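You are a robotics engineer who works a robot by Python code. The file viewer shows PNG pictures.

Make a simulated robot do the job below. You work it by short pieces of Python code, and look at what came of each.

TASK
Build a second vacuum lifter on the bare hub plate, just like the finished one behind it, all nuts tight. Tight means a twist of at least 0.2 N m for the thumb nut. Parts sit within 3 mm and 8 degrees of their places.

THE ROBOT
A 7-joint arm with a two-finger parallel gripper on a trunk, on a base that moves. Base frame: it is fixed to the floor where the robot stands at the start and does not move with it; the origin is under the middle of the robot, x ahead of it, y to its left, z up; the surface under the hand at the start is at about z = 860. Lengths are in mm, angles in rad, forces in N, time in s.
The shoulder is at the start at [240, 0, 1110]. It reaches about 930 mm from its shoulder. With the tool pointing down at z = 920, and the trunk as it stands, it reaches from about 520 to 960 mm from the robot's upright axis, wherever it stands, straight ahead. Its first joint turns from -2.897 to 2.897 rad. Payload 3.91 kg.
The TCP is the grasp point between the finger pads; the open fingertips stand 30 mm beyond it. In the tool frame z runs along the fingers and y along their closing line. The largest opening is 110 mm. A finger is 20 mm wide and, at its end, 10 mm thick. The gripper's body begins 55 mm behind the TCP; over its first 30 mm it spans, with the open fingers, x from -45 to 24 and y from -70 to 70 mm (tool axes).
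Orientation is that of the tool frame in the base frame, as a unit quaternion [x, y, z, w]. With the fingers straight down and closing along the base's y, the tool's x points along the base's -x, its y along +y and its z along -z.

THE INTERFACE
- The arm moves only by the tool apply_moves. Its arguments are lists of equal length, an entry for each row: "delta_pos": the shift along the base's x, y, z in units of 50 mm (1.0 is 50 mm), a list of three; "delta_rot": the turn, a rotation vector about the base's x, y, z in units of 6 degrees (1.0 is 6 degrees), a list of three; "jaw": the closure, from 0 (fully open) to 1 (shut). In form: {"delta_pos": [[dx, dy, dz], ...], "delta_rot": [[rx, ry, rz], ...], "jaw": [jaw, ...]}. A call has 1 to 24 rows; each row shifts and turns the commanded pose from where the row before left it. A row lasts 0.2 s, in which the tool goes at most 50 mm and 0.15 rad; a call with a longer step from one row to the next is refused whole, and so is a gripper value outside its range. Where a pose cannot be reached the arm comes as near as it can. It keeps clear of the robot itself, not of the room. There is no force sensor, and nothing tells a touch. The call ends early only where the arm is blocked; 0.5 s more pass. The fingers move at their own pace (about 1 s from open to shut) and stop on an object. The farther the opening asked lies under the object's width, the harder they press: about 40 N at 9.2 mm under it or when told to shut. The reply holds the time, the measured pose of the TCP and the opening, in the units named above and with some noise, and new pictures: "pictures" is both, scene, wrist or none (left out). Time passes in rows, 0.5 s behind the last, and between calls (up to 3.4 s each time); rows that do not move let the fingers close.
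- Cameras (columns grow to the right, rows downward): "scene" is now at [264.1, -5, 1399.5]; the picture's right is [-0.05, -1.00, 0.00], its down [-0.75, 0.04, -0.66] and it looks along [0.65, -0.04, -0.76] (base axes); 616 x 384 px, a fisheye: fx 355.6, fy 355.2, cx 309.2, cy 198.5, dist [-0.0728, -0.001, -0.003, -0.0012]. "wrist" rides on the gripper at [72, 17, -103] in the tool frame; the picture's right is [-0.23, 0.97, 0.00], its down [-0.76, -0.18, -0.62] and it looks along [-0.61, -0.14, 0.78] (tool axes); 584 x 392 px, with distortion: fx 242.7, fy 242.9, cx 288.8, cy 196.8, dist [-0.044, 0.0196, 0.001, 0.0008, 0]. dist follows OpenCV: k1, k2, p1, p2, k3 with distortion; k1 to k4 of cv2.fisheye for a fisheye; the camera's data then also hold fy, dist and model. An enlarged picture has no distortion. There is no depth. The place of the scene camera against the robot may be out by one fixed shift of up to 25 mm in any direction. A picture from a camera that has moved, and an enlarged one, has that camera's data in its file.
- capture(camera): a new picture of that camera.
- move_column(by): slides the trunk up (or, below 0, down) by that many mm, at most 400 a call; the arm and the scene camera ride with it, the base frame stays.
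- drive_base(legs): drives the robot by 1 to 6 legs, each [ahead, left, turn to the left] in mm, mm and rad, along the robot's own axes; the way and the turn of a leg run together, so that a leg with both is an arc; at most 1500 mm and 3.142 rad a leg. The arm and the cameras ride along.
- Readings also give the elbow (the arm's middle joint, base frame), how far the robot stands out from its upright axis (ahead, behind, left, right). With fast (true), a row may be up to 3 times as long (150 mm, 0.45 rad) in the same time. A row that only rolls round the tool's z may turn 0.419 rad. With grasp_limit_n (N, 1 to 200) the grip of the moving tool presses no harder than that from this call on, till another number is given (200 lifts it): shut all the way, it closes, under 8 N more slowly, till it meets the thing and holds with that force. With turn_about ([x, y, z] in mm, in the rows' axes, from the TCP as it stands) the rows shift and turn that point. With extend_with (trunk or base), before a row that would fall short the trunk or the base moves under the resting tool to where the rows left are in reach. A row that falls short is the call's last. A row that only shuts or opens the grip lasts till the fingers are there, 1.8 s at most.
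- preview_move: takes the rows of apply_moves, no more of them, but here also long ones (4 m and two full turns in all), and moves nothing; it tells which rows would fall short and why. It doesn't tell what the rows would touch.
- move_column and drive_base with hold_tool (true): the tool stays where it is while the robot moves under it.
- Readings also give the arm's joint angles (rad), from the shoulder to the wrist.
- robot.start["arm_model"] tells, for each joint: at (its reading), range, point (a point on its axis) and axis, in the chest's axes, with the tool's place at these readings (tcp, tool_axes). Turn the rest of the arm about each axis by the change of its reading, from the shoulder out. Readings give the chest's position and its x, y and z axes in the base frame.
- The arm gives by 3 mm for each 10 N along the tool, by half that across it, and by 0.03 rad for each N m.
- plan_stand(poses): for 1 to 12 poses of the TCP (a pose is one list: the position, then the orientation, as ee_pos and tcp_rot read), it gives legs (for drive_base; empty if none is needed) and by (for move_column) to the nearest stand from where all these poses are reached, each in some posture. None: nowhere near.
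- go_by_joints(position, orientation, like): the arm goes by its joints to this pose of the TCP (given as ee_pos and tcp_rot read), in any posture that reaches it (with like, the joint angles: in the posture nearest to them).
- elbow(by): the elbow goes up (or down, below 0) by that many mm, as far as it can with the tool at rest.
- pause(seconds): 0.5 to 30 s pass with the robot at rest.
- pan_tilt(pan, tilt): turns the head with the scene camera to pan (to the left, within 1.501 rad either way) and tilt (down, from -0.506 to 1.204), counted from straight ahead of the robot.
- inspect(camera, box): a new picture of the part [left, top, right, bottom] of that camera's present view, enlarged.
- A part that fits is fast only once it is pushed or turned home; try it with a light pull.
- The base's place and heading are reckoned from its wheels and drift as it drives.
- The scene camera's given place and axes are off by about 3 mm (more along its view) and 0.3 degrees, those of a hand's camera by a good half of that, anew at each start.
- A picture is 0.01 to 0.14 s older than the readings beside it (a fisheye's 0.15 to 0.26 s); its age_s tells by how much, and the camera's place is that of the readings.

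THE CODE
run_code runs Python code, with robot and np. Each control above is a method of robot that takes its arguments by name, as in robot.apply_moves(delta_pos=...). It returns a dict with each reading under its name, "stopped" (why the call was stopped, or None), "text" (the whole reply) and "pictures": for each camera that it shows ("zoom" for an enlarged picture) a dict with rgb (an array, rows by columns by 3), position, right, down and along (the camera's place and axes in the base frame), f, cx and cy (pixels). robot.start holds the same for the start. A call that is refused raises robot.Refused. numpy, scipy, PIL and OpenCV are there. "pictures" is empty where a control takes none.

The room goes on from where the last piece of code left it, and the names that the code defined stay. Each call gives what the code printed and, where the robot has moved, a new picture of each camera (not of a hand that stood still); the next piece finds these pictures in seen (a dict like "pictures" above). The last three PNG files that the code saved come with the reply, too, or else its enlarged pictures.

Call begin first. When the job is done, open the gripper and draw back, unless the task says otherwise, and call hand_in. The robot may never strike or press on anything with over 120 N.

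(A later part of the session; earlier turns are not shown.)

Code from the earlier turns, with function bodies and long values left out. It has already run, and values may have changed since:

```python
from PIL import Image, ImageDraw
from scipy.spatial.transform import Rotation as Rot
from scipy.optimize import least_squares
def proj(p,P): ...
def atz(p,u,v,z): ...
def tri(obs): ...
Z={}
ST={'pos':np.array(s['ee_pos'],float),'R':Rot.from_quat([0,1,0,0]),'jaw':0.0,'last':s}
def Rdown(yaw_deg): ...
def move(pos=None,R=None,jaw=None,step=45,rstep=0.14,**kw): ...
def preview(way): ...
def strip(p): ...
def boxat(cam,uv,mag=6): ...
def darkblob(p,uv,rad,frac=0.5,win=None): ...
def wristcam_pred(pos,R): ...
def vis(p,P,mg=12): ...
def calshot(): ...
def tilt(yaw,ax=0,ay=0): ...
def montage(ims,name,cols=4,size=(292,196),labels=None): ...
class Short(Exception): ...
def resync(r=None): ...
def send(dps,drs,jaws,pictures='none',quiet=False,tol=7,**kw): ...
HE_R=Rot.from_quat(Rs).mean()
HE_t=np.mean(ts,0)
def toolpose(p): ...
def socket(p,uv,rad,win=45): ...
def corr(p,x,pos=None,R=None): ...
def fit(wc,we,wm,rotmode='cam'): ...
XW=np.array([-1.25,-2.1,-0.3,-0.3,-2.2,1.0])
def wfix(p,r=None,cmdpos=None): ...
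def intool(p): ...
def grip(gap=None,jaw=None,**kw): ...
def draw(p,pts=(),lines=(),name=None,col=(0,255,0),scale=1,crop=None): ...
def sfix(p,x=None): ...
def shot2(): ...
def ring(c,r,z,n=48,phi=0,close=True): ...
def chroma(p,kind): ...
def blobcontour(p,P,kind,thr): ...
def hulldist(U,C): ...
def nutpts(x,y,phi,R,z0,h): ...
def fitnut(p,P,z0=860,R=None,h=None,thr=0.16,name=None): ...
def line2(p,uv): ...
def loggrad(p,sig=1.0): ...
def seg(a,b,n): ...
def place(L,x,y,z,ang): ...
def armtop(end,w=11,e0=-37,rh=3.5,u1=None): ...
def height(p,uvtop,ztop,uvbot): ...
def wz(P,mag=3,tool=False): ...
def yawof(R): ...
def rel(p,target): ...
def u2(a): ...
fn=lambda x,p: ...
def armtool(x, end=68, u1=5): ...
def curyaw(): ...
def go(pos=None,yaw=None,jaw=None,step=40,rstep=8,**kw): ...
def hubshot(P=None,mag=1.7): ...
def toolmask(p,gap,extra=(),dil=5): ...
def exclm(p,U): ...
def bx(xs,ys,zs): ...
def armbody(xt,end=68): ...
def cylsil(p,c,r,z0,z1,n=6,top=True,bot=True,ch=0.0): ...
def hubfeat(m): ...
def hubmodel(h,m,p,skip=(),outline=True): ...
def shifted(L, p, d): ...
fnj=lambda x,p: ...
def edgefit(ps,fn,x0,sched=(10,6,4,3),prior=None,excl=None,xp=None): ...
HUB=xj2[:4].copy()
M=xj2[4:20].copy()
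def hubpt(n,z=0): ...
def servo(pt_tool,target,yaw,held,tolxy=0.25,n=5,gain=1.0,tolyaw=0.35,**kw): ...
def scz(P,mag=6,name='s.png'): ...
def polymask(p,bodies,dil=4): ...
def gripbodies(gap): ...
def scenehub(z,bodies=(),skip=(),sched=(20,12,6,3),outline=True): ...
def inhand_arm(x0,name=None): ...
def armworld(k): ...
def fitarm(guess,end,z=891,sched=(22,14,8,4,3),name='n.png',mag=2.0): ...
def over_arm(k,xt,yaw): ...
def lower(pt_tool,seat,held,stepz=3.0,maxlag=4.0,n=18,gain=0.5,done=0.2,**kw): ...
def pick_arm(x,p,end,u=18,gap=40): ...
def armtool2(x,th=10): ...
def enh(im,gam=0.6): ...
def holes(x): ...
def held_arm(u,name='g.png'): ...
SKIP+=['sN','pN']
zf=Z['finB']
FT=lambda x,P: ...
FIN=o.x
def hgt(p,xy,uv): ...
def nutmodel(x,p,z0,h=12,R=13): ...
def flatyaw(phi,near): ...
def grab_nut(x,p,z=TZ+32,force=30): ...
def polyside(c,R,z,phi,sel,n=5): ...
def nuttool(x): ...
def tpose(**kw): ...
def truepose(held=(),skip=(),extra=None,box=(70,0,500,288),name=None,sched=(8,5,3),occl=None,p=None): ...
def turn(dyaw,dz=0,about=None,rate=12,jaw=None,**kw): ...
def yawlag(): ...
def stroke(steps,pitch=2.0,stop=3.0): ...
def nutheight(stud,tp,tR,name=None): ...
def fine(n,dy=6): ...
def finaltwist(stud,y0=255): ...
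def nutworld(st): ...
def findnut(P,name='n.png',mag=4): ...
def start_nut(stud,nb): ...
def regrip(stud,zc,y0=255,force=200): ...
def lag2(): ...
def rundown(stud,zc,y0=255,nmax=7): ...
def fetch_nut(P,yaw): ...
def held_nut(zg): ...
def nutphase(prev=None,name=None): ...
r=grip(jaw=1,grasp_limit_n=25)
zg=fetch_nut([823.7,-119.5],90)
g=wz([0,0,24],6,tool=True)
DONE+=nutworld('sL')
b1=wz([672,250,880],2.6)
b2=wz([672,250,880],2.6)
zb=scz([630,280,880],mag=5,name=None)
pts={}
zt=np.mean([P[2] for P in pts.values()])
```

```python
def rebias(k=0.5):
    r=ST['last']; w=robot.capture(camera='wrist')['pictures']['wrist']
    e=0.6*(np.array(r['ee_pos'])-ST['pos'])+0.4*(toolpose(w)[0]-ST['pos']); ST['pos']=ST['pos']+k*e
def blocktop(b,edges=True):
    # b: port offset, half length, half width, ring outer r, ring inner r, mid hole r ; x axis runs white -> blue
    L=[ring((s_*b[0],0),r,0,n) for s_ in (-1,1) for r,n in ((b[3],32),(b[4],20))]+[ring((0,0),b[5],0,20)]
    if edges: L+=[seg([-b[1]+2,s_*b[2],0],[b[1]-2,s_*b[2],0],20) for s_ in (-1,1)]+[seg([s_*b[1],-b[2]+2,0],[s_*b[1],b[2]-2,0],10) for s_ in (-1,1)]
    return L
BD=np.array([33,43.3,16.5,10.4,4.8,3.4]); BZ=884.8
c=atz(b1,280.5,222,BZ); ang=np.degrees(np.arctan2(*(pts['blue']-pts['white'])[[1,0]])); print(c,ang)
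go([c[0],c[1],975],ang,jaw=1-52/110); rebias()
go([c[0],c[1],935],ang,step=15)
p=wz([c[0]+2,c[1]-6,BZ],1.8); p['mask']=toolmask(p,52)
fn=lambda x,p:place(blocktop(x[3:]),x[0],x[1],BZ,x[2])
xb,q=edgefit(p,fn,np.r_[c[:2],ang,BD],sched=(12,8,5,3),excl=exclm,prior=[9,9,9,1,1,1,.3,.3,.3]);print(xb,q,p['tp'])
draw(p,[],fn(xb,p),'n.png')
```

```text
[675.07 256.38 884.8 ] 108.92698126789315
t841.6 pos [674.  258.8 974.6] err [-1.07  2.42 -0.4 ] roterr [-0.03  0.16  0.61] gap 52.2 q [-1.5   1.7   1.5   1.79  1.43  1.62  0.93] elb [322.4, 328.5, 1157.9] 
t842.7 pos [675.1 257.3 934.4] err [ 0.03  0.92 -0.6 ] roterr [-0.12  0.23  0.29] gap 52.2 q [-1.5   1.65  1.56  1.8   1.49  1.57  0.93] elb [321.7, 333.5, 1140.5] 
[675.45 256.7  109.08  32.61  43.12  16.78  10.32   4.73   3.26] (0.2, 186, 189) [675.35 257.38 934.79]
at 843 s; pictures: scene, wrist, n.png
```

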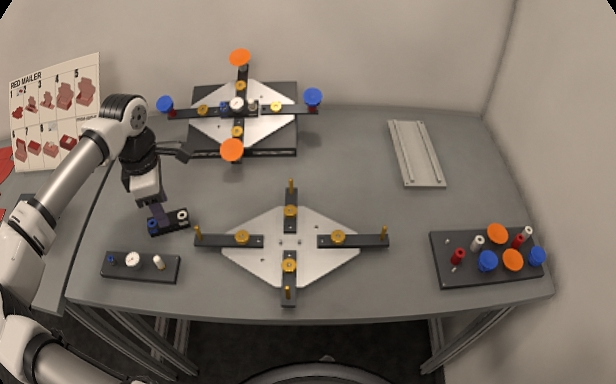

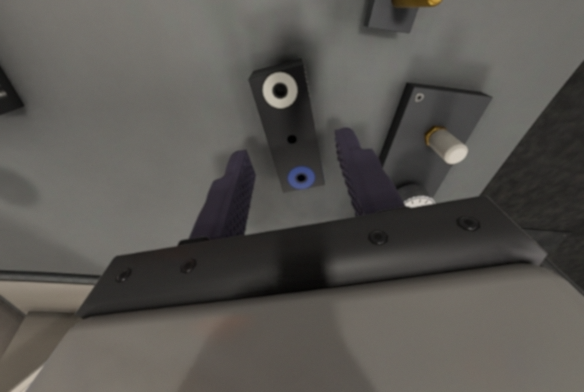

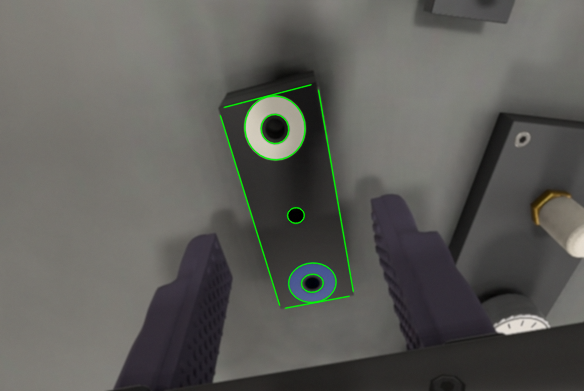

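```python
BD=xb[3:]*33/xb[3]; 
cb=np.array(p['position'])+(np.array([xb[0],xb[1],BZ])-p['position'])*33/xb[3]; print(BD,cb)
go(rel(p,[cb[0],cb[1],904.0]),curyaw()+xb[2]-yawof(p['tR']),step=8)
r=grip(jaw=1,grasp_limit_n=200); assert 30<r['finger_gap']<36
zg=wfix(robot.capture(camera='wrist')['pictures']['wrist'])['tp'][2]
move(ST['pos']+[0,0,12],step=6,quiet=True); move(ST['pos']+[0,0,85],step=25)
C0=hubpt((0,0))
go([C0[0],C0[1],995],90+HUB[3]); rebias()
def blocktool(x):
    R=Rot.from_euler('zy',[x[3],x[4]],degrees=True); return [R.apply(np.array(l)*[-1,1,1])+x[:3] for l in blocktop(BD)]
g=wz([3,0,20],2.1,tool=True); g['mask']=toolmask(g,33,dil=2)
xk,q=edgefit(g,lambda x,p:blocktool(x),[0,0,zg-883.3,0,0],sched=(10,6,4,3),excl=exclm,prior=[9,9,3,9,0.5]);print(xk,q,zg)
draw(g,[],blocktool(xk),'g.png')
```

```text
[33.   43.64 16.98 10.44  4.79  3.3 ] [675.33 257.55 882.96]
t849.6 pos [675.3 256.5 913.3] err [ 0.25 -0.05  9.09] roterr [   0.17    0.23 -129.42] gap 52.2 q [-1.43  2.    1.92  1.81  1.2   1.16 -3.01] elb [341.9, 300.6, 1252.4] 
clock: 849.6
ee_pos: [675.3, 256.5, 913.3]
tcp_rot: [0.179, 0.984, 0.002, 0.0]
finger_gap: 52.2
joint angles: [-1.426, 2.005, 1.92, 1.813, 1.201, 1.157, -3.012]
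elbow: [341.9, 300.6, 1252.4]
out of reach, approached as far as the arm can: row 6 (row 6: the arm would meet the robot's body; short by 1.0 mm and 0.14 rad)
joints allow a turn about the tool's z of: [5.934, 0.0]
trunk travel left (down, up): [-627.0, 56.0]
robot x, y, heading: [19.8, -24.2, -0.005]
stands out: [702.0, 340.0, 394.0, 340.0]
chest position: [161.6, -24.4, 1111.2]
chest axes: [[1.0, 0.0004, 0.0001], [-0.0004, 1.0, -0.0002], [-0.0001, 0.0002, 1.0]]
head pan, tilt: [-0.002, 0.867]
Traceback (most recent call last):
  File "code82", line 4, in <module>
    go(rel(p,[cb[0],cb[1],904.0]),curyaw()+xb[2]-yawof(p['tR']),step=8)
    ~~^^^^^^^^^^^^^^^^^^^^^^^^^^^^^^^^^^^^^^^^^^^^^^^^^^^^^^^^^^^^^^^^^
  File "code29", line 12, in go
    try: r=send(A,B,[jaw]*n,**kw)
           ~~~~^^^^^^^^^^^^^^^^^^
  File "code9", line 16, in send
    brief(r); print(r['text']); resync(r); raise Short('fell short / stopped')
                                           ^^^^^^^^^^^^^^^^^^^^^^^^^^^^^^^^^^^
Short: fell short / stopped
at 850 s; pictures: scene, wrist
```

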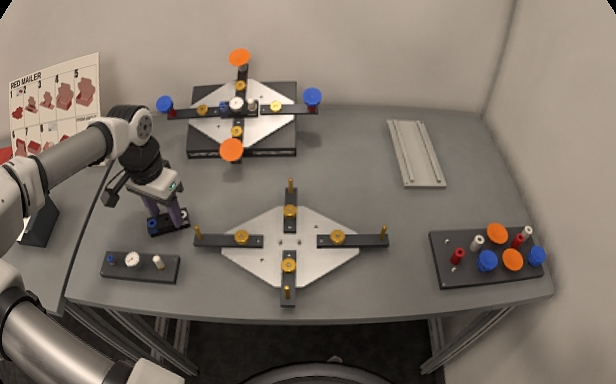

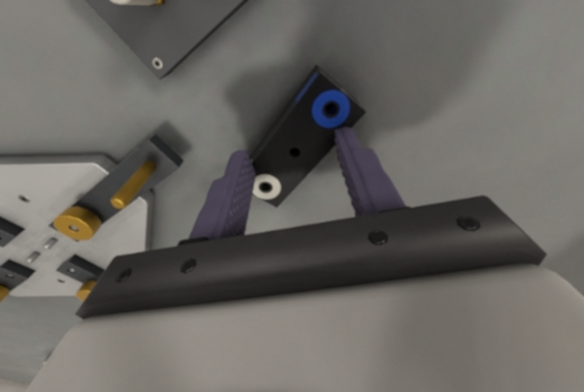

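```python
def wrap(a): return (a+180)%360-180
_yo=yawof
def yawof(R): return wrap(_yo(R)-100)+100
ST['yaw']=339.4; print(curyaw())
move(ST['pos']+[0,0,50],step=12)
go([cb[0],cb[1],965],230); go([cb[0],cb[1],965],109); rebias(0.7)
go([cb[0],cb[1],935],109,step=15)
p=wz([cb[0]+2,cb[1]-6,883],1.8); p['mask']=toolmask(p,52)
fn=lambda x,p:place(blocktop(BD),x[0],x[1],x[3],x[2])
xb2,q=edgefit(p,fn,np.r_[cb[:2],109,883],sched=(16,10,5,3),excl=exclm,prior=[9,9,9,2]);print(xb2,q,p['tp'],'before',cb,xb[2])
draw(p,[],fn(xb2,p),'n.png')
```

```text
339.3799785163609
t851.1 pos [674.7 258.  964.8] err [-0.6  1.5  1.5] roterr [ 0.11 -0.02 -0.11] gap 52.2 q [-1.48  1.98  1.76  1.8   1.2   1.31 -3.01] elb [324.6, 304.7, 1252.8] 
t854.2 pos [675.7 258.6 965.5] err [0.37 1.05 0.5 ] roterr [ 0.1   0.05 -0.2 ] gap 52.2 q [-1.5   1.82  1.62  1.8   1.33  1.47 -1.15] elb [322.3, 321.6, 1200.0] 
t857.8 pos [674.5 257.3 966.3] err [-0.83 -0.25  1.3 ] roterr [-0.04 -0.25 -0.2 ] gap 52.2 q [-1.51  1.71  1.53  1.8   1.42  1.57  0.94] elb [320.8, 329.9, 1162.2] 
t858.7 pos [674.3 257.9 935.6] err [-1.03  0.35  0.6 ] roterr [-0.04 -0.25  0.12] gap 52.2 q [-1.5   1.68  1.58  1.81  1.47  1.53  0.93] elb [320.7, 329.6, 1148.8] 
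[675.7  258.02 109.56 883.24] (0.22, 184, 189) [675.19 257.64 935.43] before [675.33 257.55 882.96] 109.07533219428052
at 859 s; pictures: scene, wrist, n.png
```

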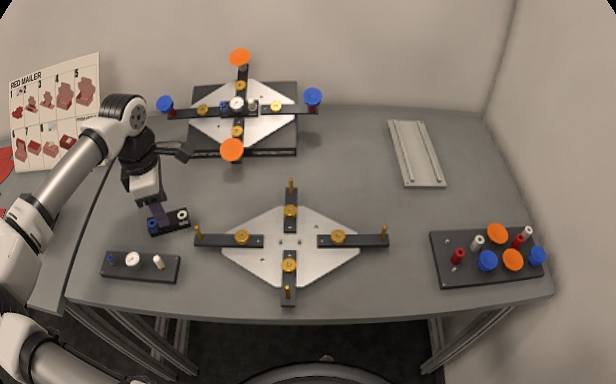

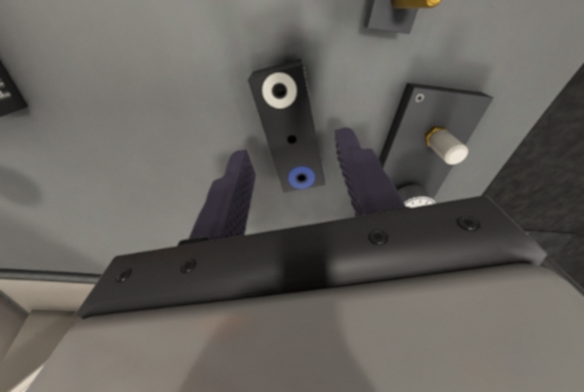

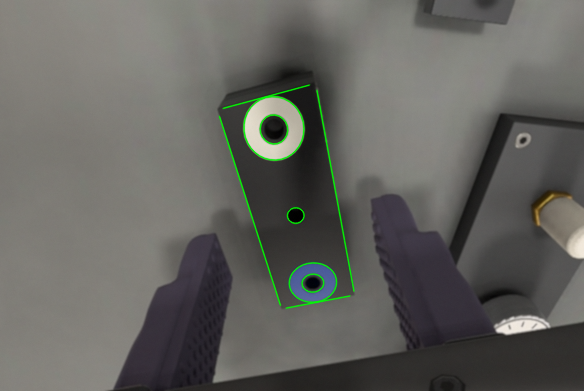

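```python
_go=go
def go(pos=None,yaw=None,low_ok=False,**kw):
    if yaw is not None and not low_ok:
        zmin=min(ST['pos'][2],ST['pos'][2] if pos is None else pos[2])
        assert not (abs(yaw-curyaw())>25 and zmin<958),'large turn low down'
        assert -45<yaw<300
    return _go(pos,yaw,**kw)
go(rel(p,[xb2[0],xb2[1],904.0]),curyaw()+wrap(xb2[2]-yawof(p['tR'])),step=8)
r=grip(jaw=1,grasp_limit_n=200); assert 30<r['finger_gap']<36
zg=wfix(robot.capture(camera='wrist')['pictures']['wrist'])['tp'][2]
move(ST['pos']+[0,0,12],step=6,quiet=True); move(ST['pos']+[0,0,85],step=25)
C0=hubpt((0,0))
go([C0[0],C0[1],995],90+HUB[3]); rebias()
def blocktool(x):
    R=Rot.from_euler('zy',[x[3],x[4]],degrees=True); return [R.apply(np.array(l)*[-1,1,1])+x[:3] for l in blocktop(BD)]
g=wz([3,0,20],2.1,tool=True); g['mask']=toolmask(g,33,dil=2)
xk,q=edgefit(g,lambda x,p:blocktool(x),[0,0,zg-883.3,0,0],sched=(10,6,4,3),excl=exclm,prior=[9,9,3,9,0.5]);print(xk,q,zg)
draw(g,[],blocktool(xk),'g.png')
```

```text
t860.0 pos [675.1 257.2 904.9] err [-0.74 -0.74  1.33] roterr [ 0.12 -0.23 -0.22] gap 52.2 q [-1.5   1.64  1.63  1.81  1.52  1.49  0.93] elb [319.6, 330.3, 1134.1] 
t860.7 pos [675.4 257.2 904.7] err [-0.44 -0.74  1.13] roterr [ 0.03 -0.16 -0.06] gap 33.8 q [-1.5   1.64  1.63  1.81  1.52  1.49  0.93] elb [323.8, 331.1, 1133.9] 
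t862.7 pos [676.4 258.8 999.5] err [ 0.56  0.86 -1.07] roterr [ 0.12 -0.23 -0.06] gap 33.8 q [-1.5   1.75  1.48  1.77  1.37  1.62  0.95] elb [321.5, 325.9, 1177.7] 
t864.7 pos [632.7   9.9 996.7] err [ 1.96 -0.39  1.7 ] roterr [-0.08 -0.08  0.03] gap 33.8 q [-1.24  1.8   1.41  2.22  1.29  1.55  0.57] elb [406.5, 295.0, 1195.8] 
[-0.2   0.21 20.43 -0.12 -0.21] (0.25, 152, 189) 903.9572981438109
at 865 s; pictures: scene, wrist, g.png
```

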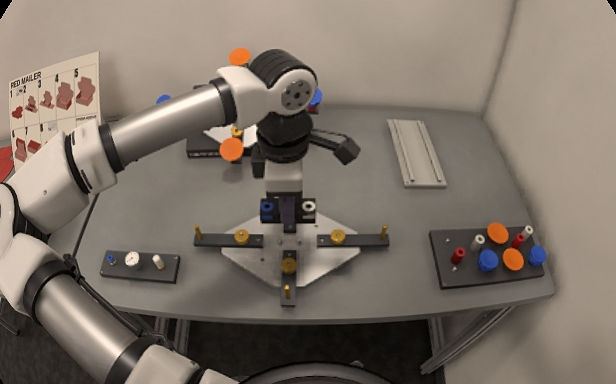

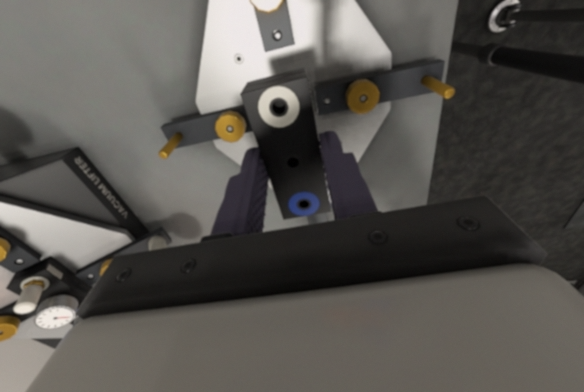

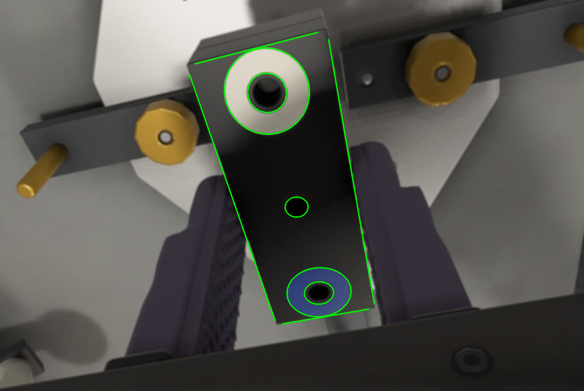

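```python
kb=np.array([xk[0],xk[1],xk[2]+22]); blockbody=[bx([-45,45],[-17.5,17.5],[xk[2],xk[2]+22.5])]
go([C0[0],C0[1],C0[2]+kb[2]+18],step=15)
tp,tR,p=servo(kb,C0+[0,0,11],90+HUB[3]+xk[3],blockbody,occl=DONE,skip=SKIP,gain=0.7,name='n.png',n=6)
z=scz(C0+[0,0,20],name=None); zz,d,q=scenehub(z,[tp+tR.apply(b) for b in gripbodies(34)+blockbody]+DONE,SKIP)
AL=[tp+tR.apply(l) for l in blocktool(xk)]; draw(zz,[],hubmodel(HUB,M,zz,SKIP)+AL,'s.png')
zz['mask']=polymask(zz,[tp+tR.apply(b) for b in gripbodies(34)],2)
print('scene',d,q,edgefit(zz,lambda x,p:[l+[x[0],x[1],0] for l in AL],[0,0],sched=(5,3),excl=exclm))
```

```text
t866.1 pos [629.3   9.9 933. ] err [-1.44 -0.39 -0.87] roterr [-0.08 -0.08  0.03] gap 33.8 q [-1.23  1.74  1.57  2.26  1.44  1.47  0.54] elb [415.2, 300.8, 1170.4] 
 e [ 0.7   0.05 -5.82] yaw -0.17 tilt [ 0.05 -0.08] d [ 0.06  0.09 -0.57  0.2   0.6   1.26] (0.08, 52, array([-0.1, -0.1]))
 e [ 0.6   0.06 -1.96] yaw -0.19 tilt [ 0.12 -0.06] d [-0.4  -0.05 -0.63  0.36  0.61  0.53] (0.09, 52, array([ 0.2, -0.1]))
 e [-0.14 -0.01 -0.68] yaw -0.18 tilt [ 0.05 -0.06] d [-0.51 -0.08 -0.05  0.31  0.38  0.18] (0.09, 52, array([ 0., -0.]))
scene [ 2.17 -0.27 -1.65  0.52] (0.42, 80, 176) (array([ 0.25, -0.46]), (0.45, 66, 189))
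at 867 s; pictures: scene, wrist, n.png, s.png
```

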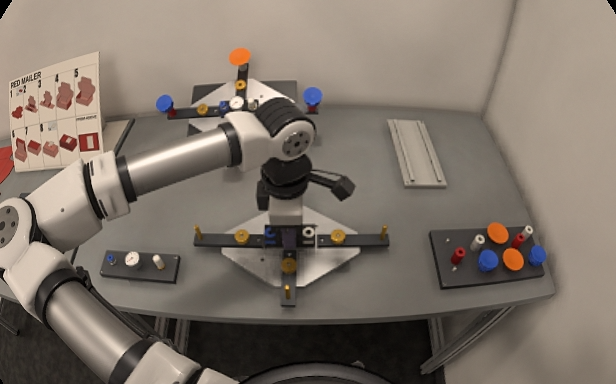

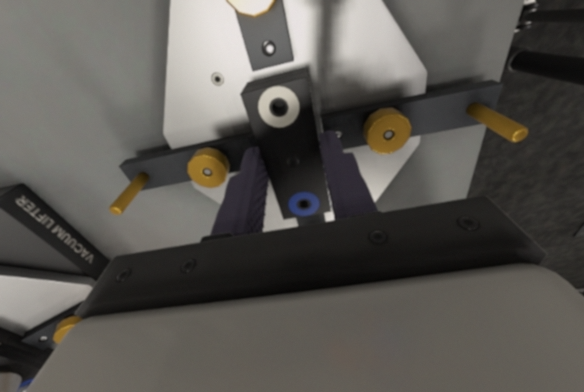

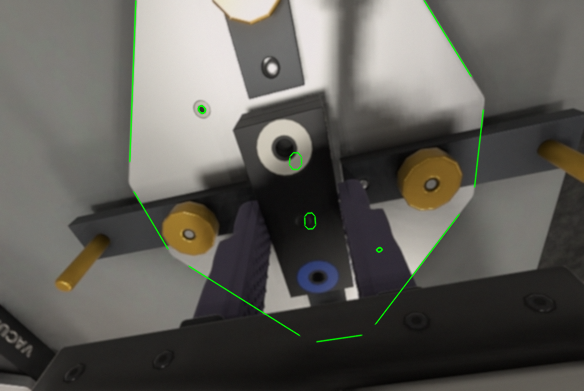

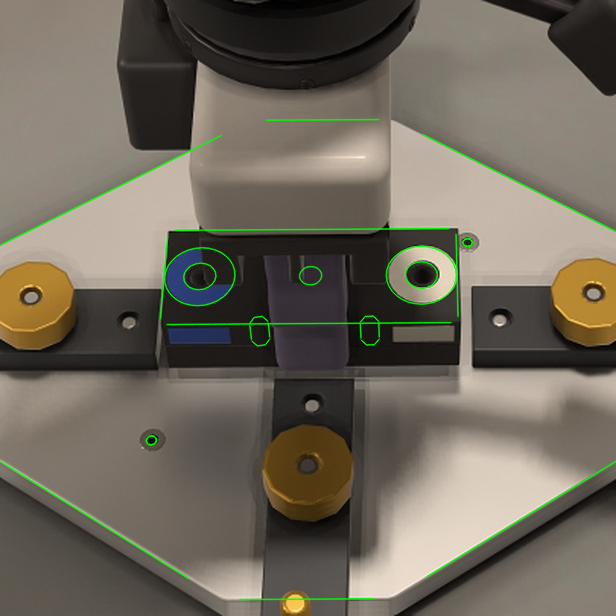

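```python
kb=kb+[0.25,0,0]
e,lag=lower(kb,C0,blockbody,stepz=2.0,occl=DONE,skip=SKIP,gain=0.35,done=-0.8,maxlag=3.5)
g=wz([3,0,20],2.1,tool=True); g['mask']=toolmask(g,33,dil=2)
print(edgefit(g,lambda x,p:blocktool(x),xk,sched=(6,4,3),excl=exclm,prior=[9,9,3,9,2]))
z=scz(C0+[0,0,20])
```

```text
e [ 0.14 -0.23 11.69] lag 0.0 yaw 90.35 (0.09, 52)
 e [ 0.31 -0.29  9.45] lag -0.2 yaw 90.34 (0.1, 52)
 e [ 0.32 -0.21  7.92] lag 0.2 yaw 90.39 (0.1, 52)
 e [-0.37 -0.32  5.37] lag -0.3 yaw 90.34 (0.15, 52)
 e [-0.34 -0.26  3.25] lag -0.4 yaw 90.38 (0.1, 52)
 e [-0.3   0.34  1.87] lag 0.2 yaw 90.36 (0.11, 52)
 e [-0.29  0.33  1.85] lag 2.2 yaw 90.36 (0.14, 52)
 e [0.18 0.29 1.88] lag 4.2 yaw 90.36 (0.09, 51)
 e [0.23 0.27 1.86] lag 3.2 yaw 90.35 (0.08, 51)
 e [0.23 0.18 1.85] lag 4.7 yaw 90.39 (0.09, 52)
 e [0.23 0.19 1.85] lag 3.7 yaw 90.39 (0.08, 52)
 e [0.23 0.17 1.87] lag 2.7 yaw 90.38 (0.08, 52)
 e [ 0.26 -0.08  1.83] lag 4.1 yaw 90.38 (0.07, 51)
(array([-0.29,  0.18, 20.66, -0.15, -0.4 ]), (0.34, 152, 189))
at 874 s; pictures: scene, wrist, s.png
```

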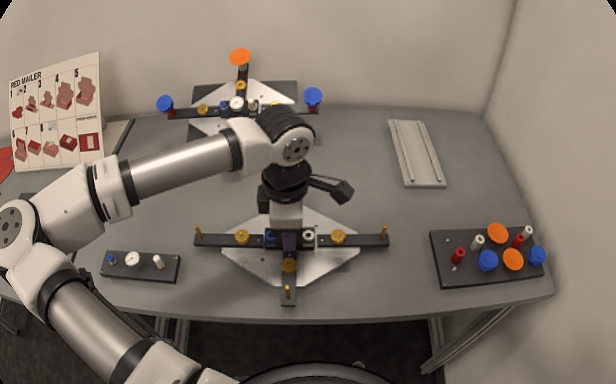

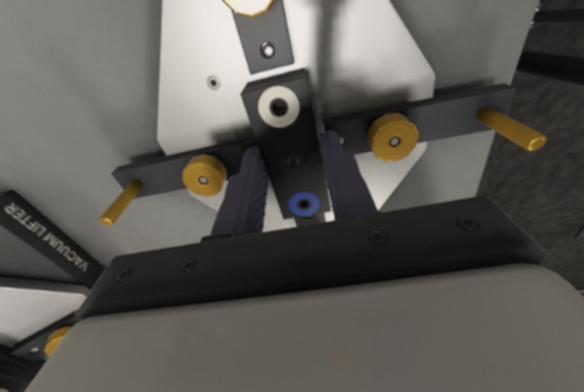

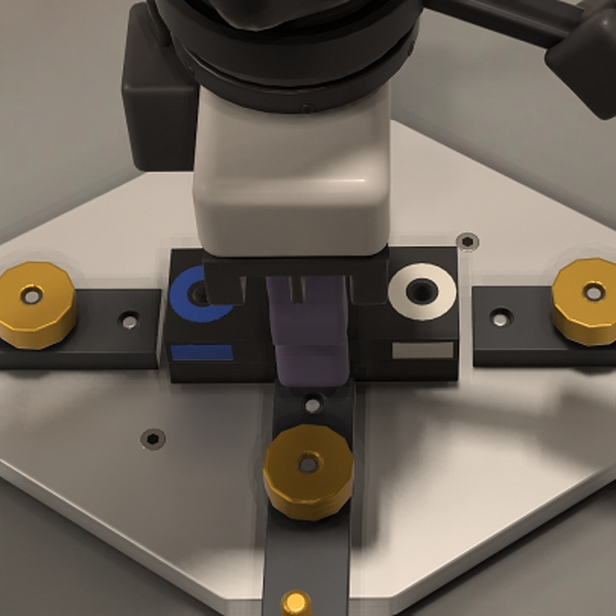

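```python
tp,tR,d,q,p=truepose(blockbody,occl=DONE,skip=SKIP)
zz,d,q=scenehub(z,[tp+tR.apply(b) for b in gripbodies(34)+blockbody]+DONE,SKIP)
def hl(pts): return place([np.array(pts,float)],*HUB)[0]
L=[hl([[-17,-44,h],[-17,-25,h]]) for h in (0,24)]+[hl([[-17,44,h],[-17,30,h]]) for h in (0,)]+[hl([[17,-44,24],[17,-25,24]])]
im=draw(zz,[],L,scale=3); Image.fromarray(enh(im[700:1250,450:1500],0.6)).save('s.png')
zf1=sfix(Z['finR']); zf1['position']=zf1['position']+[-1.6,3.7,1.0]
L=[FT(FIN,np.array([[-17,-44,h],[-17,-25,h]])) for h in (0,24)]+[FT(FIN,np.array([[17,-44,24],[17,-25,24]]))]
im=draw(zf,[],L,scale=5); Image.fromarray(enh(im[1200:1780,220:1150],0.6)).save('a.png')
```

```text
at 874 s; pictures: s.png, a.png
```

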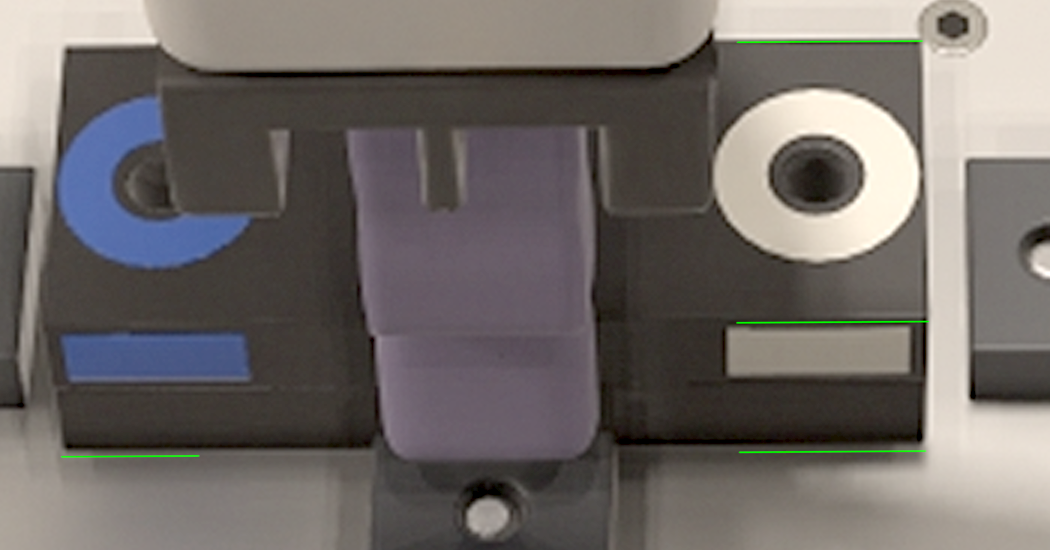

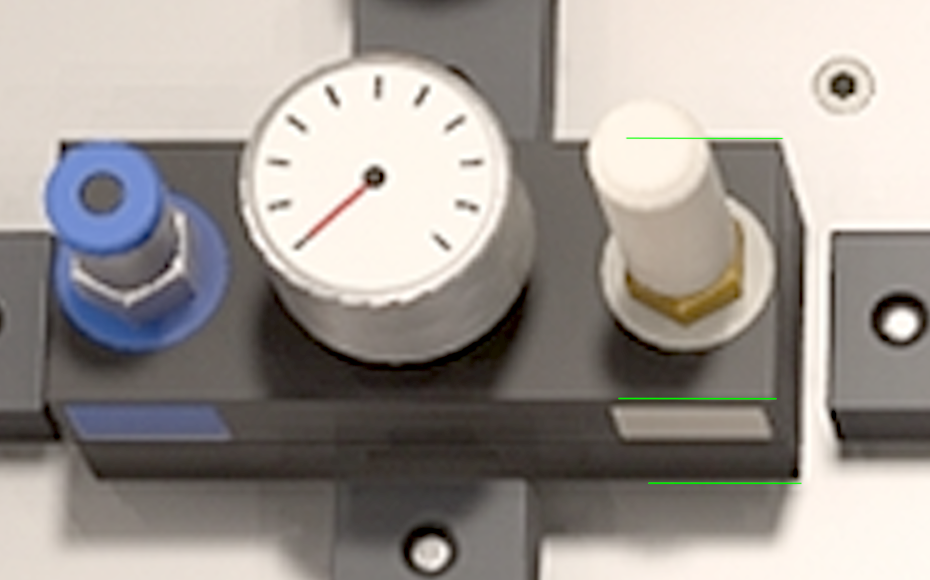

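```python
def push(pt,seat,held,extra=8,step=1.5,goal=0.5,**kw):
    e0=None
    for i in range(int(extra/step)+1):
        tp,tR,d,q,p=truepose(held,**kw); e=tp+tR.apply(pt)-seat; print(' e',e,'cmd-true %.1f'%(ST['pos'][2]-tp[2]),'read',np.array(ST['last']['ee_pos'])-ST['pos'],q[:2])
        if e[2]<goal or i==int(extra/step): return e
        move(ST['pos']+[0,0,-step],step=2,quiet=True,tol=20)
e=push(kb,C0,blockbody,extra=7.5,occl=DONE,skip=SKIP)
g=wz([3,0,20],2.1,tool=True); g['mask']=toolmask(g,33,dil=2)
print(edgefit(g,lambda x,p:blocktool(x),xk,sched=(6,4,3),excl=exclm,prior=[9,9,3,9,2]))
z=scz(C0+[0,0,20])
```

```text
e [ 0.25 -0.09  1.82] cmd-true -3.3 read [-0.05  0.8   2.98] (0.1, 51)
 e [ 0.29 -0.13  1.81] cmd-true -4.8 read [-0.05  0.8   4.48] (0.14, 51)
 e [ 0.29 -0.16  1.77] cmd-true -6.2 read [-0.05  0.8   5.98] (0.14, 50)
 e [ 0.29 -0.16  1.76] cmd-true -7.7 read [-0.05  0.7   7.48] (0.14, 50)
 e [ 0.25 -0.16  1.76] cmd-true -9.2 read [-0.05  0.7   8.98] (0.15, 50)
 e [ 0.4  -0.08  1.61] cmd-true -10.6 read [-0.15  0.7  10.38] (0.13, 49)
(array([-0.29,  0.18, 20.61, -0.15, -0.35]), (0.33, 152, 189))
at 876 s; pictures: scene, wrist, s.png
```

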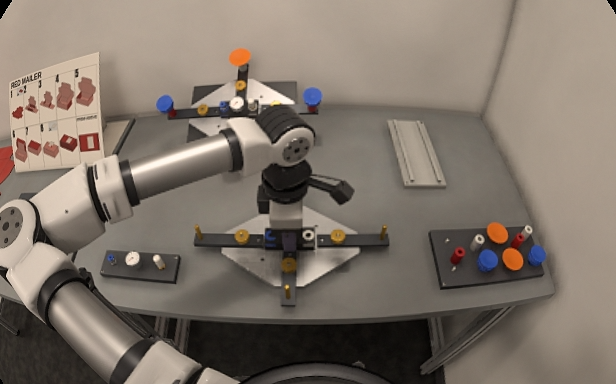

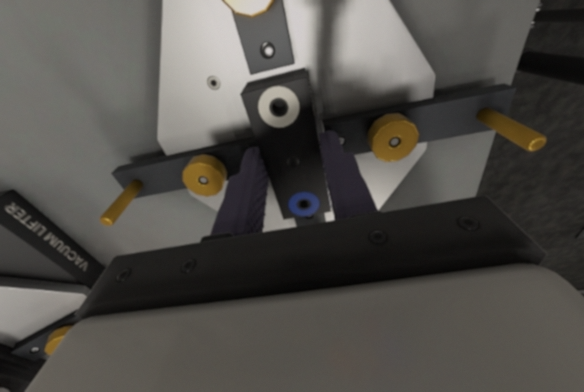

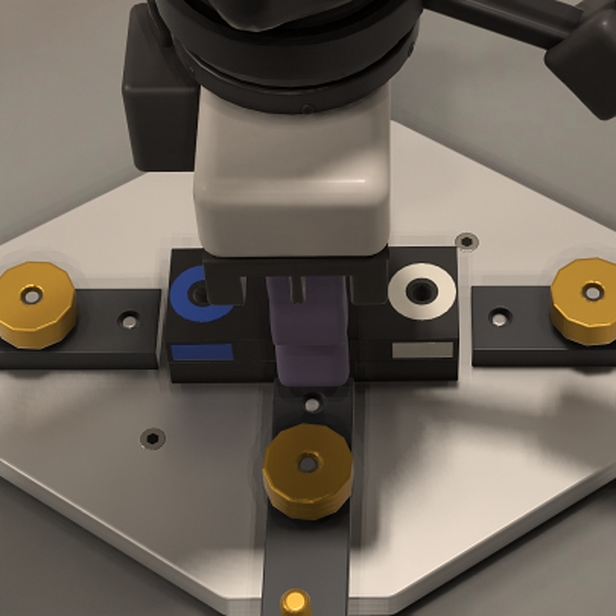

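```python
move(ST['pos']+[0,0,9.5],step=3,tol=20)
for i in range(3):
    move(ST['pos']+[0,0,1.5],step=2,quiet=True,tol=20)
    tp,tR,d,q,p=truepose(blockbody,occl=DONE,skip=SKIP); e=tp+tR.apply(kb)-C0; print(' e',e,'cmd-true %.1f'%(ST['pos'][2]-tp[2]))
move(ST['pos']+[0,0,-8],step=2,tol=20)
tp,tR,d,q,p=truepose(blockbody,occl=DONE,skip=SKIP); e=tp+tR.apply(kb)-C0; print(' e',e,'cmd-true %.1f'%(ST['pos'][2]-tp[2]))
move(ST['pos']+[0,0,3.5],step=2,tol=20)
grip(44)
move(ST['pos']+[0,0,25],step=10,quiet=True); move(ST['pos']+[0,0,50],step=25); rebias()
z=scz(C0+[0,0,20])
```

```text
t876.9 pos [630.2  11.2 917.7] err [-1.25  1.    1.28] roterr [ 0.08 -0.24  0.19] gap 33.8 q [-1.22  1.72  1.6   2.26  1.48  1.45  0.53] elb [415.0, 297.0, 1160.4] 
 e [ 0.41 -0.45  1.8 ] cmd-true 0.2
 e [ 0.45 -0.4   1.87] cmd-true 1.7
 e [-0.28 -0.43  3.85] cmd-true 1.2
t879.0 pos [629.7   9.4 917.2] err [-1.75 -0.8   4.28] roterr [-0.08 -0.41  0.03] gap 33.8 q [-1.22  1.7   1.61  2.26  1.5   1.46  0.53] elb [416.4, 300.5, 1159.3] 
 e [ 0.23 -0.39  1.74] cmd-true -4.7
t879.6 pos [629.8   9.4 917.3] err [-1.65 -0.8   0.88] roterr [ 0.   -0.16  0.03] gap 33.8 q [-1.22  1.7   1.61  2.26  1.5   1.46  0.53] elb [416.4, 300.5, 1159.3] 
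t880.5 pos [630.9   8.4 915.8] err [-0.55 -1.8  -0.62] roterr [-0.   -0.    0.03] gap 43.6 q [-1.22  1.7   1.61  2.26  1.5   1.46  0.53] elb [418.9, 300.0, 1158.9] 
t882.3 pos [628.8  10.6 991. ] err [-2.65  0.4  -0.42] roterr [ 0.   -0.16  0.03] gap 43.6 q [-1.24  1.78  1.43  2.24  1.32  1.55  0.55] elb [410.7, 296.9, 1196.7]
at 882 s; pictures: scene, wrist, s.png
```

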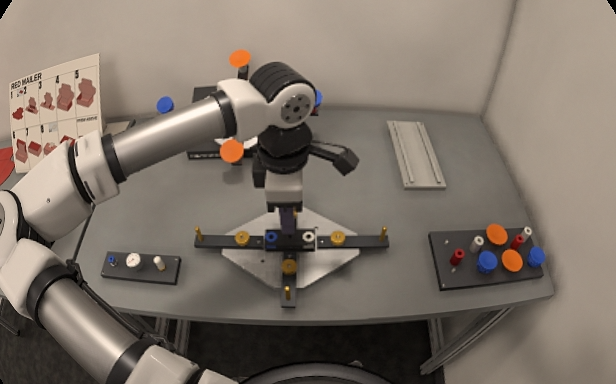

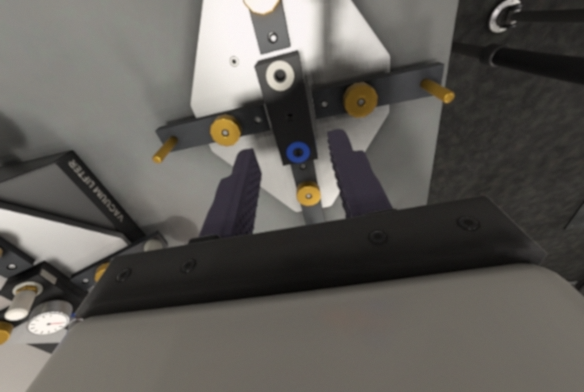

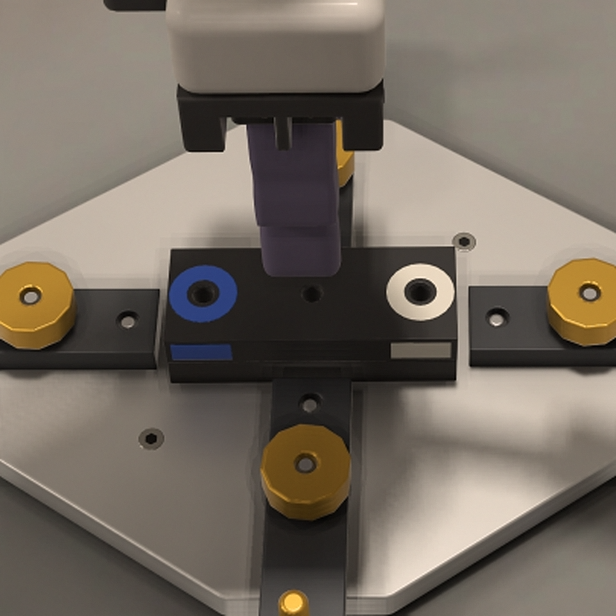

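```python
go([720,-80,1000],135,jaw=0)
Rv=Rdown(135)*Rot.from_euler('y',-45,degrees=True)
move([715,-68,990],Rv,step=20,rstep=0.1); move([710,-62,938],Rv,step=12)
p=wz(C0+[10,-20,10],4); Image.fromarray(enh(p['rgb'],0.6)).save('a.png')
p2=wz(hubpt((17,-44),5),6)
L=[hl([[17,-44,h],[17,-30,h]]) for h in (0,24)]+[hl([[12,-48.5,h],[12,-62,h]]) for h in (0,10)]+[hl([[21.5,-12,h],[35,-12,h]]) for h in (0,10)]
Image.fromarray(enh(draw(p2,[],L),0.6)).save('b.png')
```

```text
t884.0 pos [721.4 -79.5 999.1] err [ 1.4  0.5 -0.9] roterr [0.45 0.19 0.33] gap 109.9 q [-0.86  1.89  1.55  1.92  1.27  1.49 -0.26] elb [510.1, 214.4, 1229.2] 
t886.1 pos [715.6 -67.3 990.3] err [0.6 0.7 0.3] roterr [-0.02 -0.31 -0.23] gap 109.9 q [-0.42  1.97  1.97  1.5   1.02  2.02 -0.14] elb [582.8, 87.7, 1240.3] 
t887.5 pos [708.5 -62.9 937. ] err [-1.5 -0.9 -1. ] roterr [ 0.12 -0.09 -0.14] gap 109.9 q [-0.42  1.9   2.01  1.53  1.07  1.94 -0.17] elb [587.7, 89.5, 1207.4]
at 888 s; pictures: scene, wrist, a.png, b.png
```

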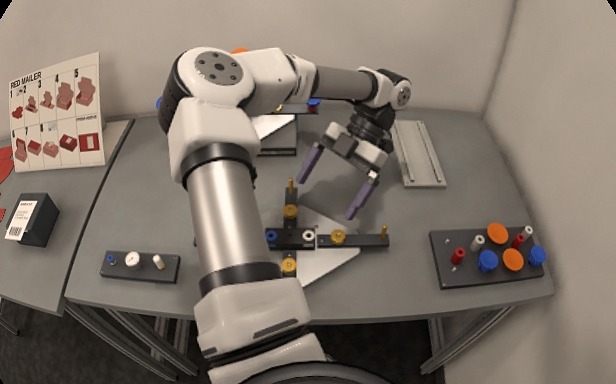

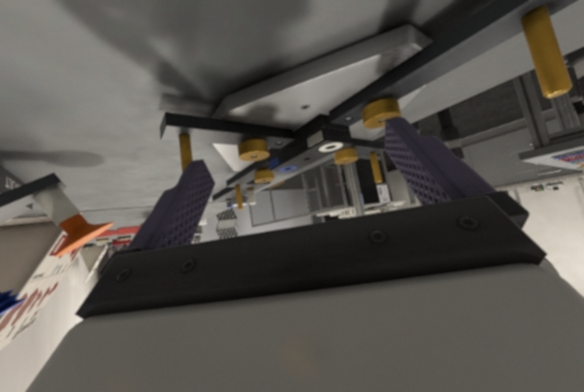

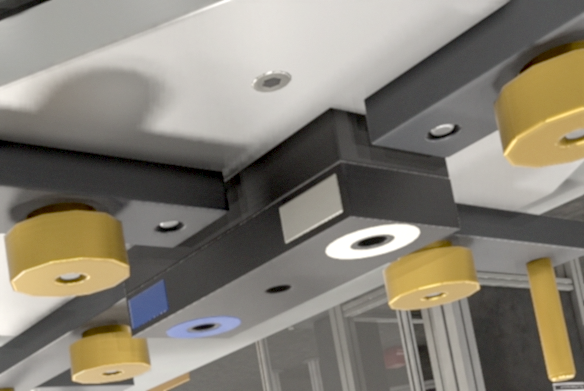

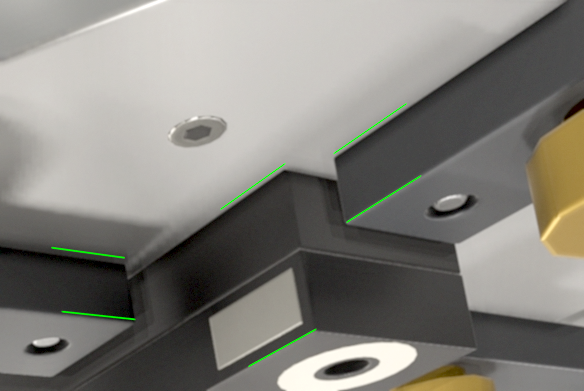

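```python
move([715,-68,1000],Rv,step=15); move([700,-40,1010],Rdown(135),step=20,rstep=0.1); ST['yaw']=135
DONE+=[hl(bx([-17.5,17.5],[-44.5,44.5],[0,24]))]; SKIP+=['cL','cR']
go([600,200,1000],160); go([585,308,975],180); rebias()
f1=wz([572,308,885],1.9)
go([560,308,975],90); go([560,308,975],0); rebias()
f2=wz([572,308,885],1.9)
Image.fromarray(f1['rgb']).save('a.png');Image.fromarray(f2['rgb']).save('b.png')
```

```text
t889.1 pos [715.  -70.  999.6] err [ 0.  -2.  -0.4] roterr [-0.   -0.15 -0.35] gap 109.9 q [-0.41  2.    1.98  1.5   0.99  2.01 -0.13] elb [580.8, 82.0, 1248.0] 
t891.1 pos [ 700.2  -39.2 1009.4] err [ 0.2  0.8 -0.6] roterr [-0.15 -0.06 -0.28] gap 109.9 q [-0.99  1.87  1.49  1.99  1.27  1.52 -0.21] elb [477.4, 249.1, 1219.3] 
t893.0 pos [601.4 198.6 999.8] err [ 1.4 -1.4 -0.2] roterr [-0.11  0.02 -0.15] gap 109.9 q [-1.67  1.81  1.45  2.11  1.3   1.55 -0.11] elb [263.7, 324.6, 1203.3] 
t894.1 pos [584.2 307.4 975.3] err [-0.8 -0.6  0.3] roterr [ 0.34 -0.    0.  ] gap 109.9 q [-1.78  1.78  1.54  1.94  1.37  1.52 -0.16] elb [222.8, 327.9, 1190.0] 
t896.9 pos [559.8 308.2 974.7] err [-0.2  0.2 -0.3] roterr [-0.32 -0.32 -0.32] gap 109.9 q [-1.84  1.68  1.47  1.99  1.43  1.62  1.42] elb [197.9, 328.4, 1157.1] 
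t899.7 pos [558.5 306.9 974.2] err [-1.5 -1.1 -0.8] roterr [-0.34 -0.11 -0.11] gap 109.9 q [-1.83  1.58  1.43  2.    1.5   1.7   2.98] elb [202.6, 335.9, 1130.8]
at 900 s; pictures: scene, wrist, a.png, b.png
```

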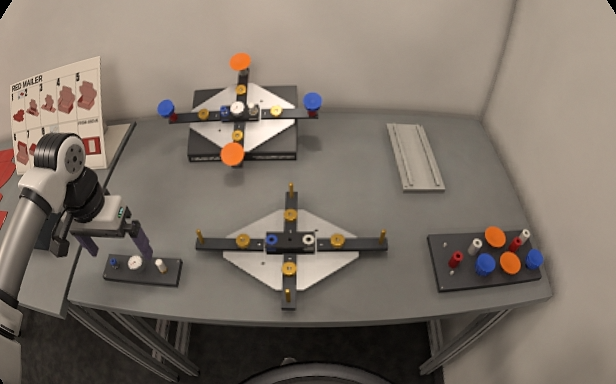

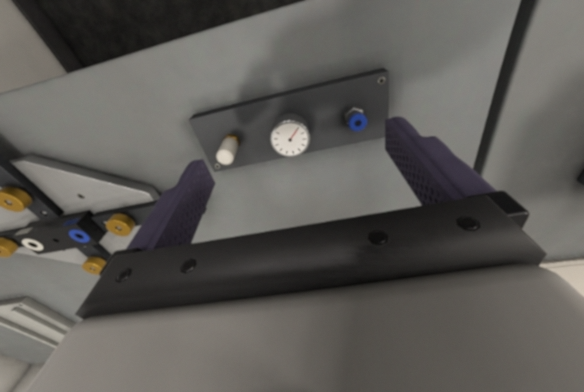

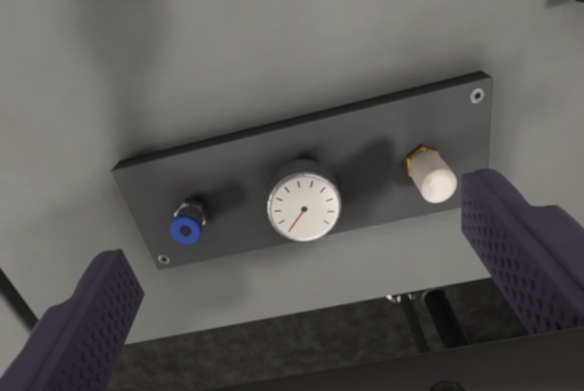

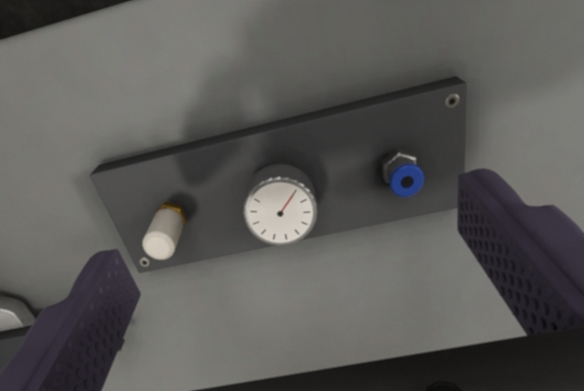

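```python
T={}
for n,ua,ub in [('gauge',(304.5,209),(280.5,213)),('needle',(288.5,232),(297,189.5)),('fit',(185,231),(407,181.5)),('sil',(438,185),(158,245.5)),('scr1',(477,96),(145,262)),('scr2',(164,259),(452,100)),('corner',(112,169),(466,209))]:
    P,e=tri([(f1,*ua),(f2,*ub)]);T[n]=P;print(n,P,e)
d=T['needle']-T['gauge'];print('needle',np.degrees(np.arctan2(d[1],d[0])))
print('gauge d',np.linalg.norm(atz(f2,244,213,T['gauge'][2])-atz(f2,317,213,T['gauge'][2])),'fit d',np.linalg.norm(atz(f2,390,181,T['fit'][2])-atz(f2,424,181,T['fit'][2])),'sil d',np.linalg.norm(atz(f2,142,245,T['sil'][2]-1)-atz(f2,174,246,T['sil'][2]-1)))
def onfin(p,uv,h):
    o=least_squares(lambda a:proj(p,FT(FIN,[a[0],a[1],h]))-uv,[0,0]);return o.x
a=onfin(zf,(220/5+374.5/5-0.4,1200/5+176/5-0.4),47);b=onfin(zf,(220/5+298/5-0.4,1200/5+247/5-0.4),47);print(a,b,np.degrees(np.arctan2(*(b-a)[[1,0]])))
go([570,308,975],90)
f3=wz([570,265,885],5); f4=wz([570,350,885],5); zs=scz([570,308,885],name=None)
montage([f3['rgb'],f4['rgb']],'a.png',cols=2,size=(584,392))
```

```text
gauge [571.72 302.73 896.74] [0.08, 0.08]
needle [562.75 311.9  897.18] [0.04, 0.04]
fit [571.79 358.07 892.96] [0.4, 0.4]
sil [571.99 247.18 902.1 ] [0.53, 0.53]
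scr1 [593.82 223.45 872.55] [0.27, 0.27]
scr2 [549.55 382.25 872.52] [0.33, 0.33]
corner [600.65 387.65 873.62] [0.71, 0.71]
needle 134.37359962461065
gauge d 31.780926467797137 fit d 14.358872265769055 sil d 14.278704872233362
[0.12 0.48] [-8.9  9.1] 136.29078507134412
t902.8 pos [572.1 308.5 974.5] err [ 2.1  0.5 -0.5] roterr [ 0.   -0.16  0.16] gap 109.9 q [-1.81  1.65  1.46  1.97  1.46  1.64  1.4 ] elb [210.7, 331.6, 1150.9]
at 903 s; pictures: scene, wrist, a.png
```

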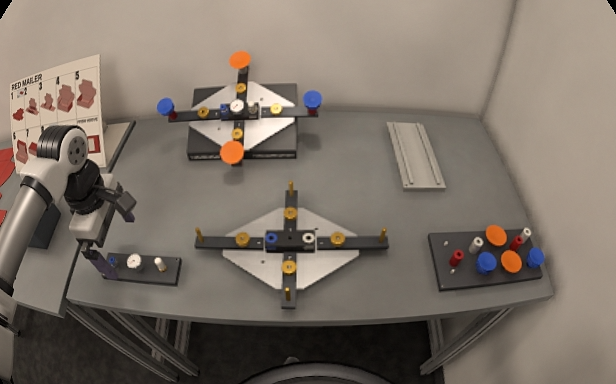

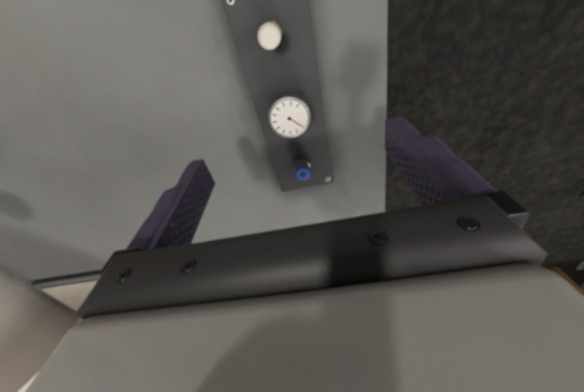

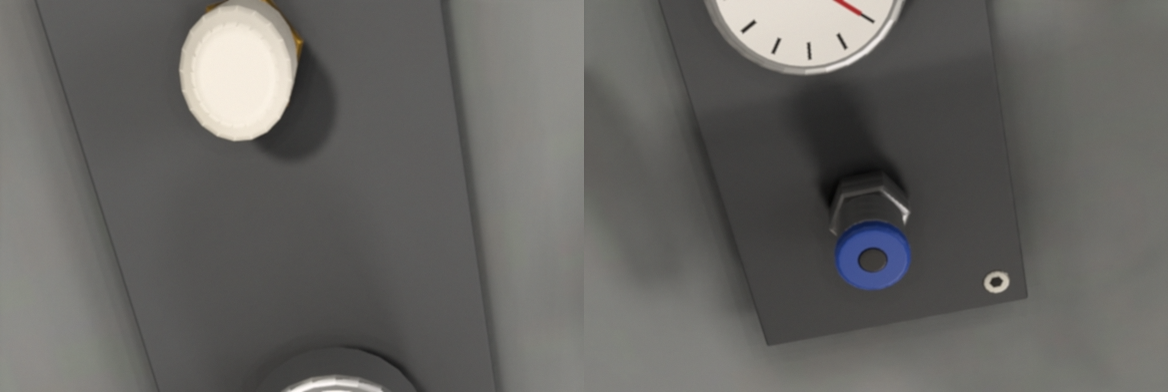

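```python
def anchored(p,tp,tR):
    q=dict(p); q['position']=tp+tR.apply(HE_t+XW[:3]); Mx=(tR*HE_R*Rot.from_rotvec(XW[3:6]/1000)).as_matrix().T; q['right'],q['down'],q['along']=Mx; q['tp']=tp;q['tR']=tR; return q
BP=[]
go([600,150,1000],90)
for yw in (90,180,270,0):
    if yw==0: go(None,135,quiet=True)
    go([C0[0],C0[1],975],yw,quiet=True); go([C0[0],C0[1],950],yw,quiet=True)
    tp,tR,d,q,p=truepose([],occl=DONE,skip=SKIP)
    g=anchored(wz(C0+[0,0,24],2.0),tp,tR); g['mask']=toolmask(g,110); BP.append(g)
    fn=lambda x,p:place(blocktop(BD,False),x[0],x[1],x[3],x[2])
    xx,q2=edgefit(g,fn,[C0[0],C0[1],90.3,C0[2]+23.8],sched=(6,4,3),excl=exclm,prior=[9,9,9,3]); print(yw,xx,q2,q)
    go([C0[0],C0[1],975],yw,quiet=True)
BK,q=edgefit(BP,lambda x,p:place(blocktop([x[4],0,0,x[5],x[6],x[7]],False),x[0],x[1],x[3],x[2]),[C0[0],C0[1],90.3,C0[2]+23.8,33,10.44,4.79,3.3],sched=(5,3),excl=exclm);print(BK,q,C0)
PORT={n:place([[[u,0,0]]],BK[0],BK[1],BK[3],BK[2])[0][0] for n,u in (('blue',BK[4]),('mid',0),('white',-BK[4]))};print(PORT)
g=wz(PORT['mid']+[0,16,0],4); Image.fromarray(enh(g['rgb'],0.5)).save('a.png')
```

```text
t904.3 pos [ 599.7  149.6 1001.1] err [-0.3 -0.4  1.1] roterr [ 0.08 -0.08  0.16] gap 109.9 q [-1.59  1.74  1.38  2.19  1.32  1.63  0.95] elb [287.2, 329.1, 1174.5] 
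90 [630.94  10.09  90.34 897.38] (0.1, 127, 129) (0.12, 87, array([-0. , -0.1,  0.2,  0.2]))
180 [631.     9.87  90.44 897.66] (0.12, 126, 129) (0.12, 85, array([-0. , -0.2]))
270 [631.04   9.74  90.35 897.29] (0.21, 127, 129) (0.18, 86, array([ 0.1,  0. , -0.2, -0.2]))
0 [631.08   9.95  90.34 897.52] (0.17, 123, 129) (0.24, 71, array([ 0.7, -0.6]))
[631.     9.91  90.34 897.7   32.94  10.44   4.81   3.43] (0.18, 503, 516) [630.74  10.29 873.44]
{'blue': array([630.8 ,  42.85, 897.7 ]), 'mid': array([631.  ,   9.91, 897.7 ]), 'white': array([631.19, -23.02, 897.7 ])}
at 924 s; pictures: scene, wrist, a.png
```

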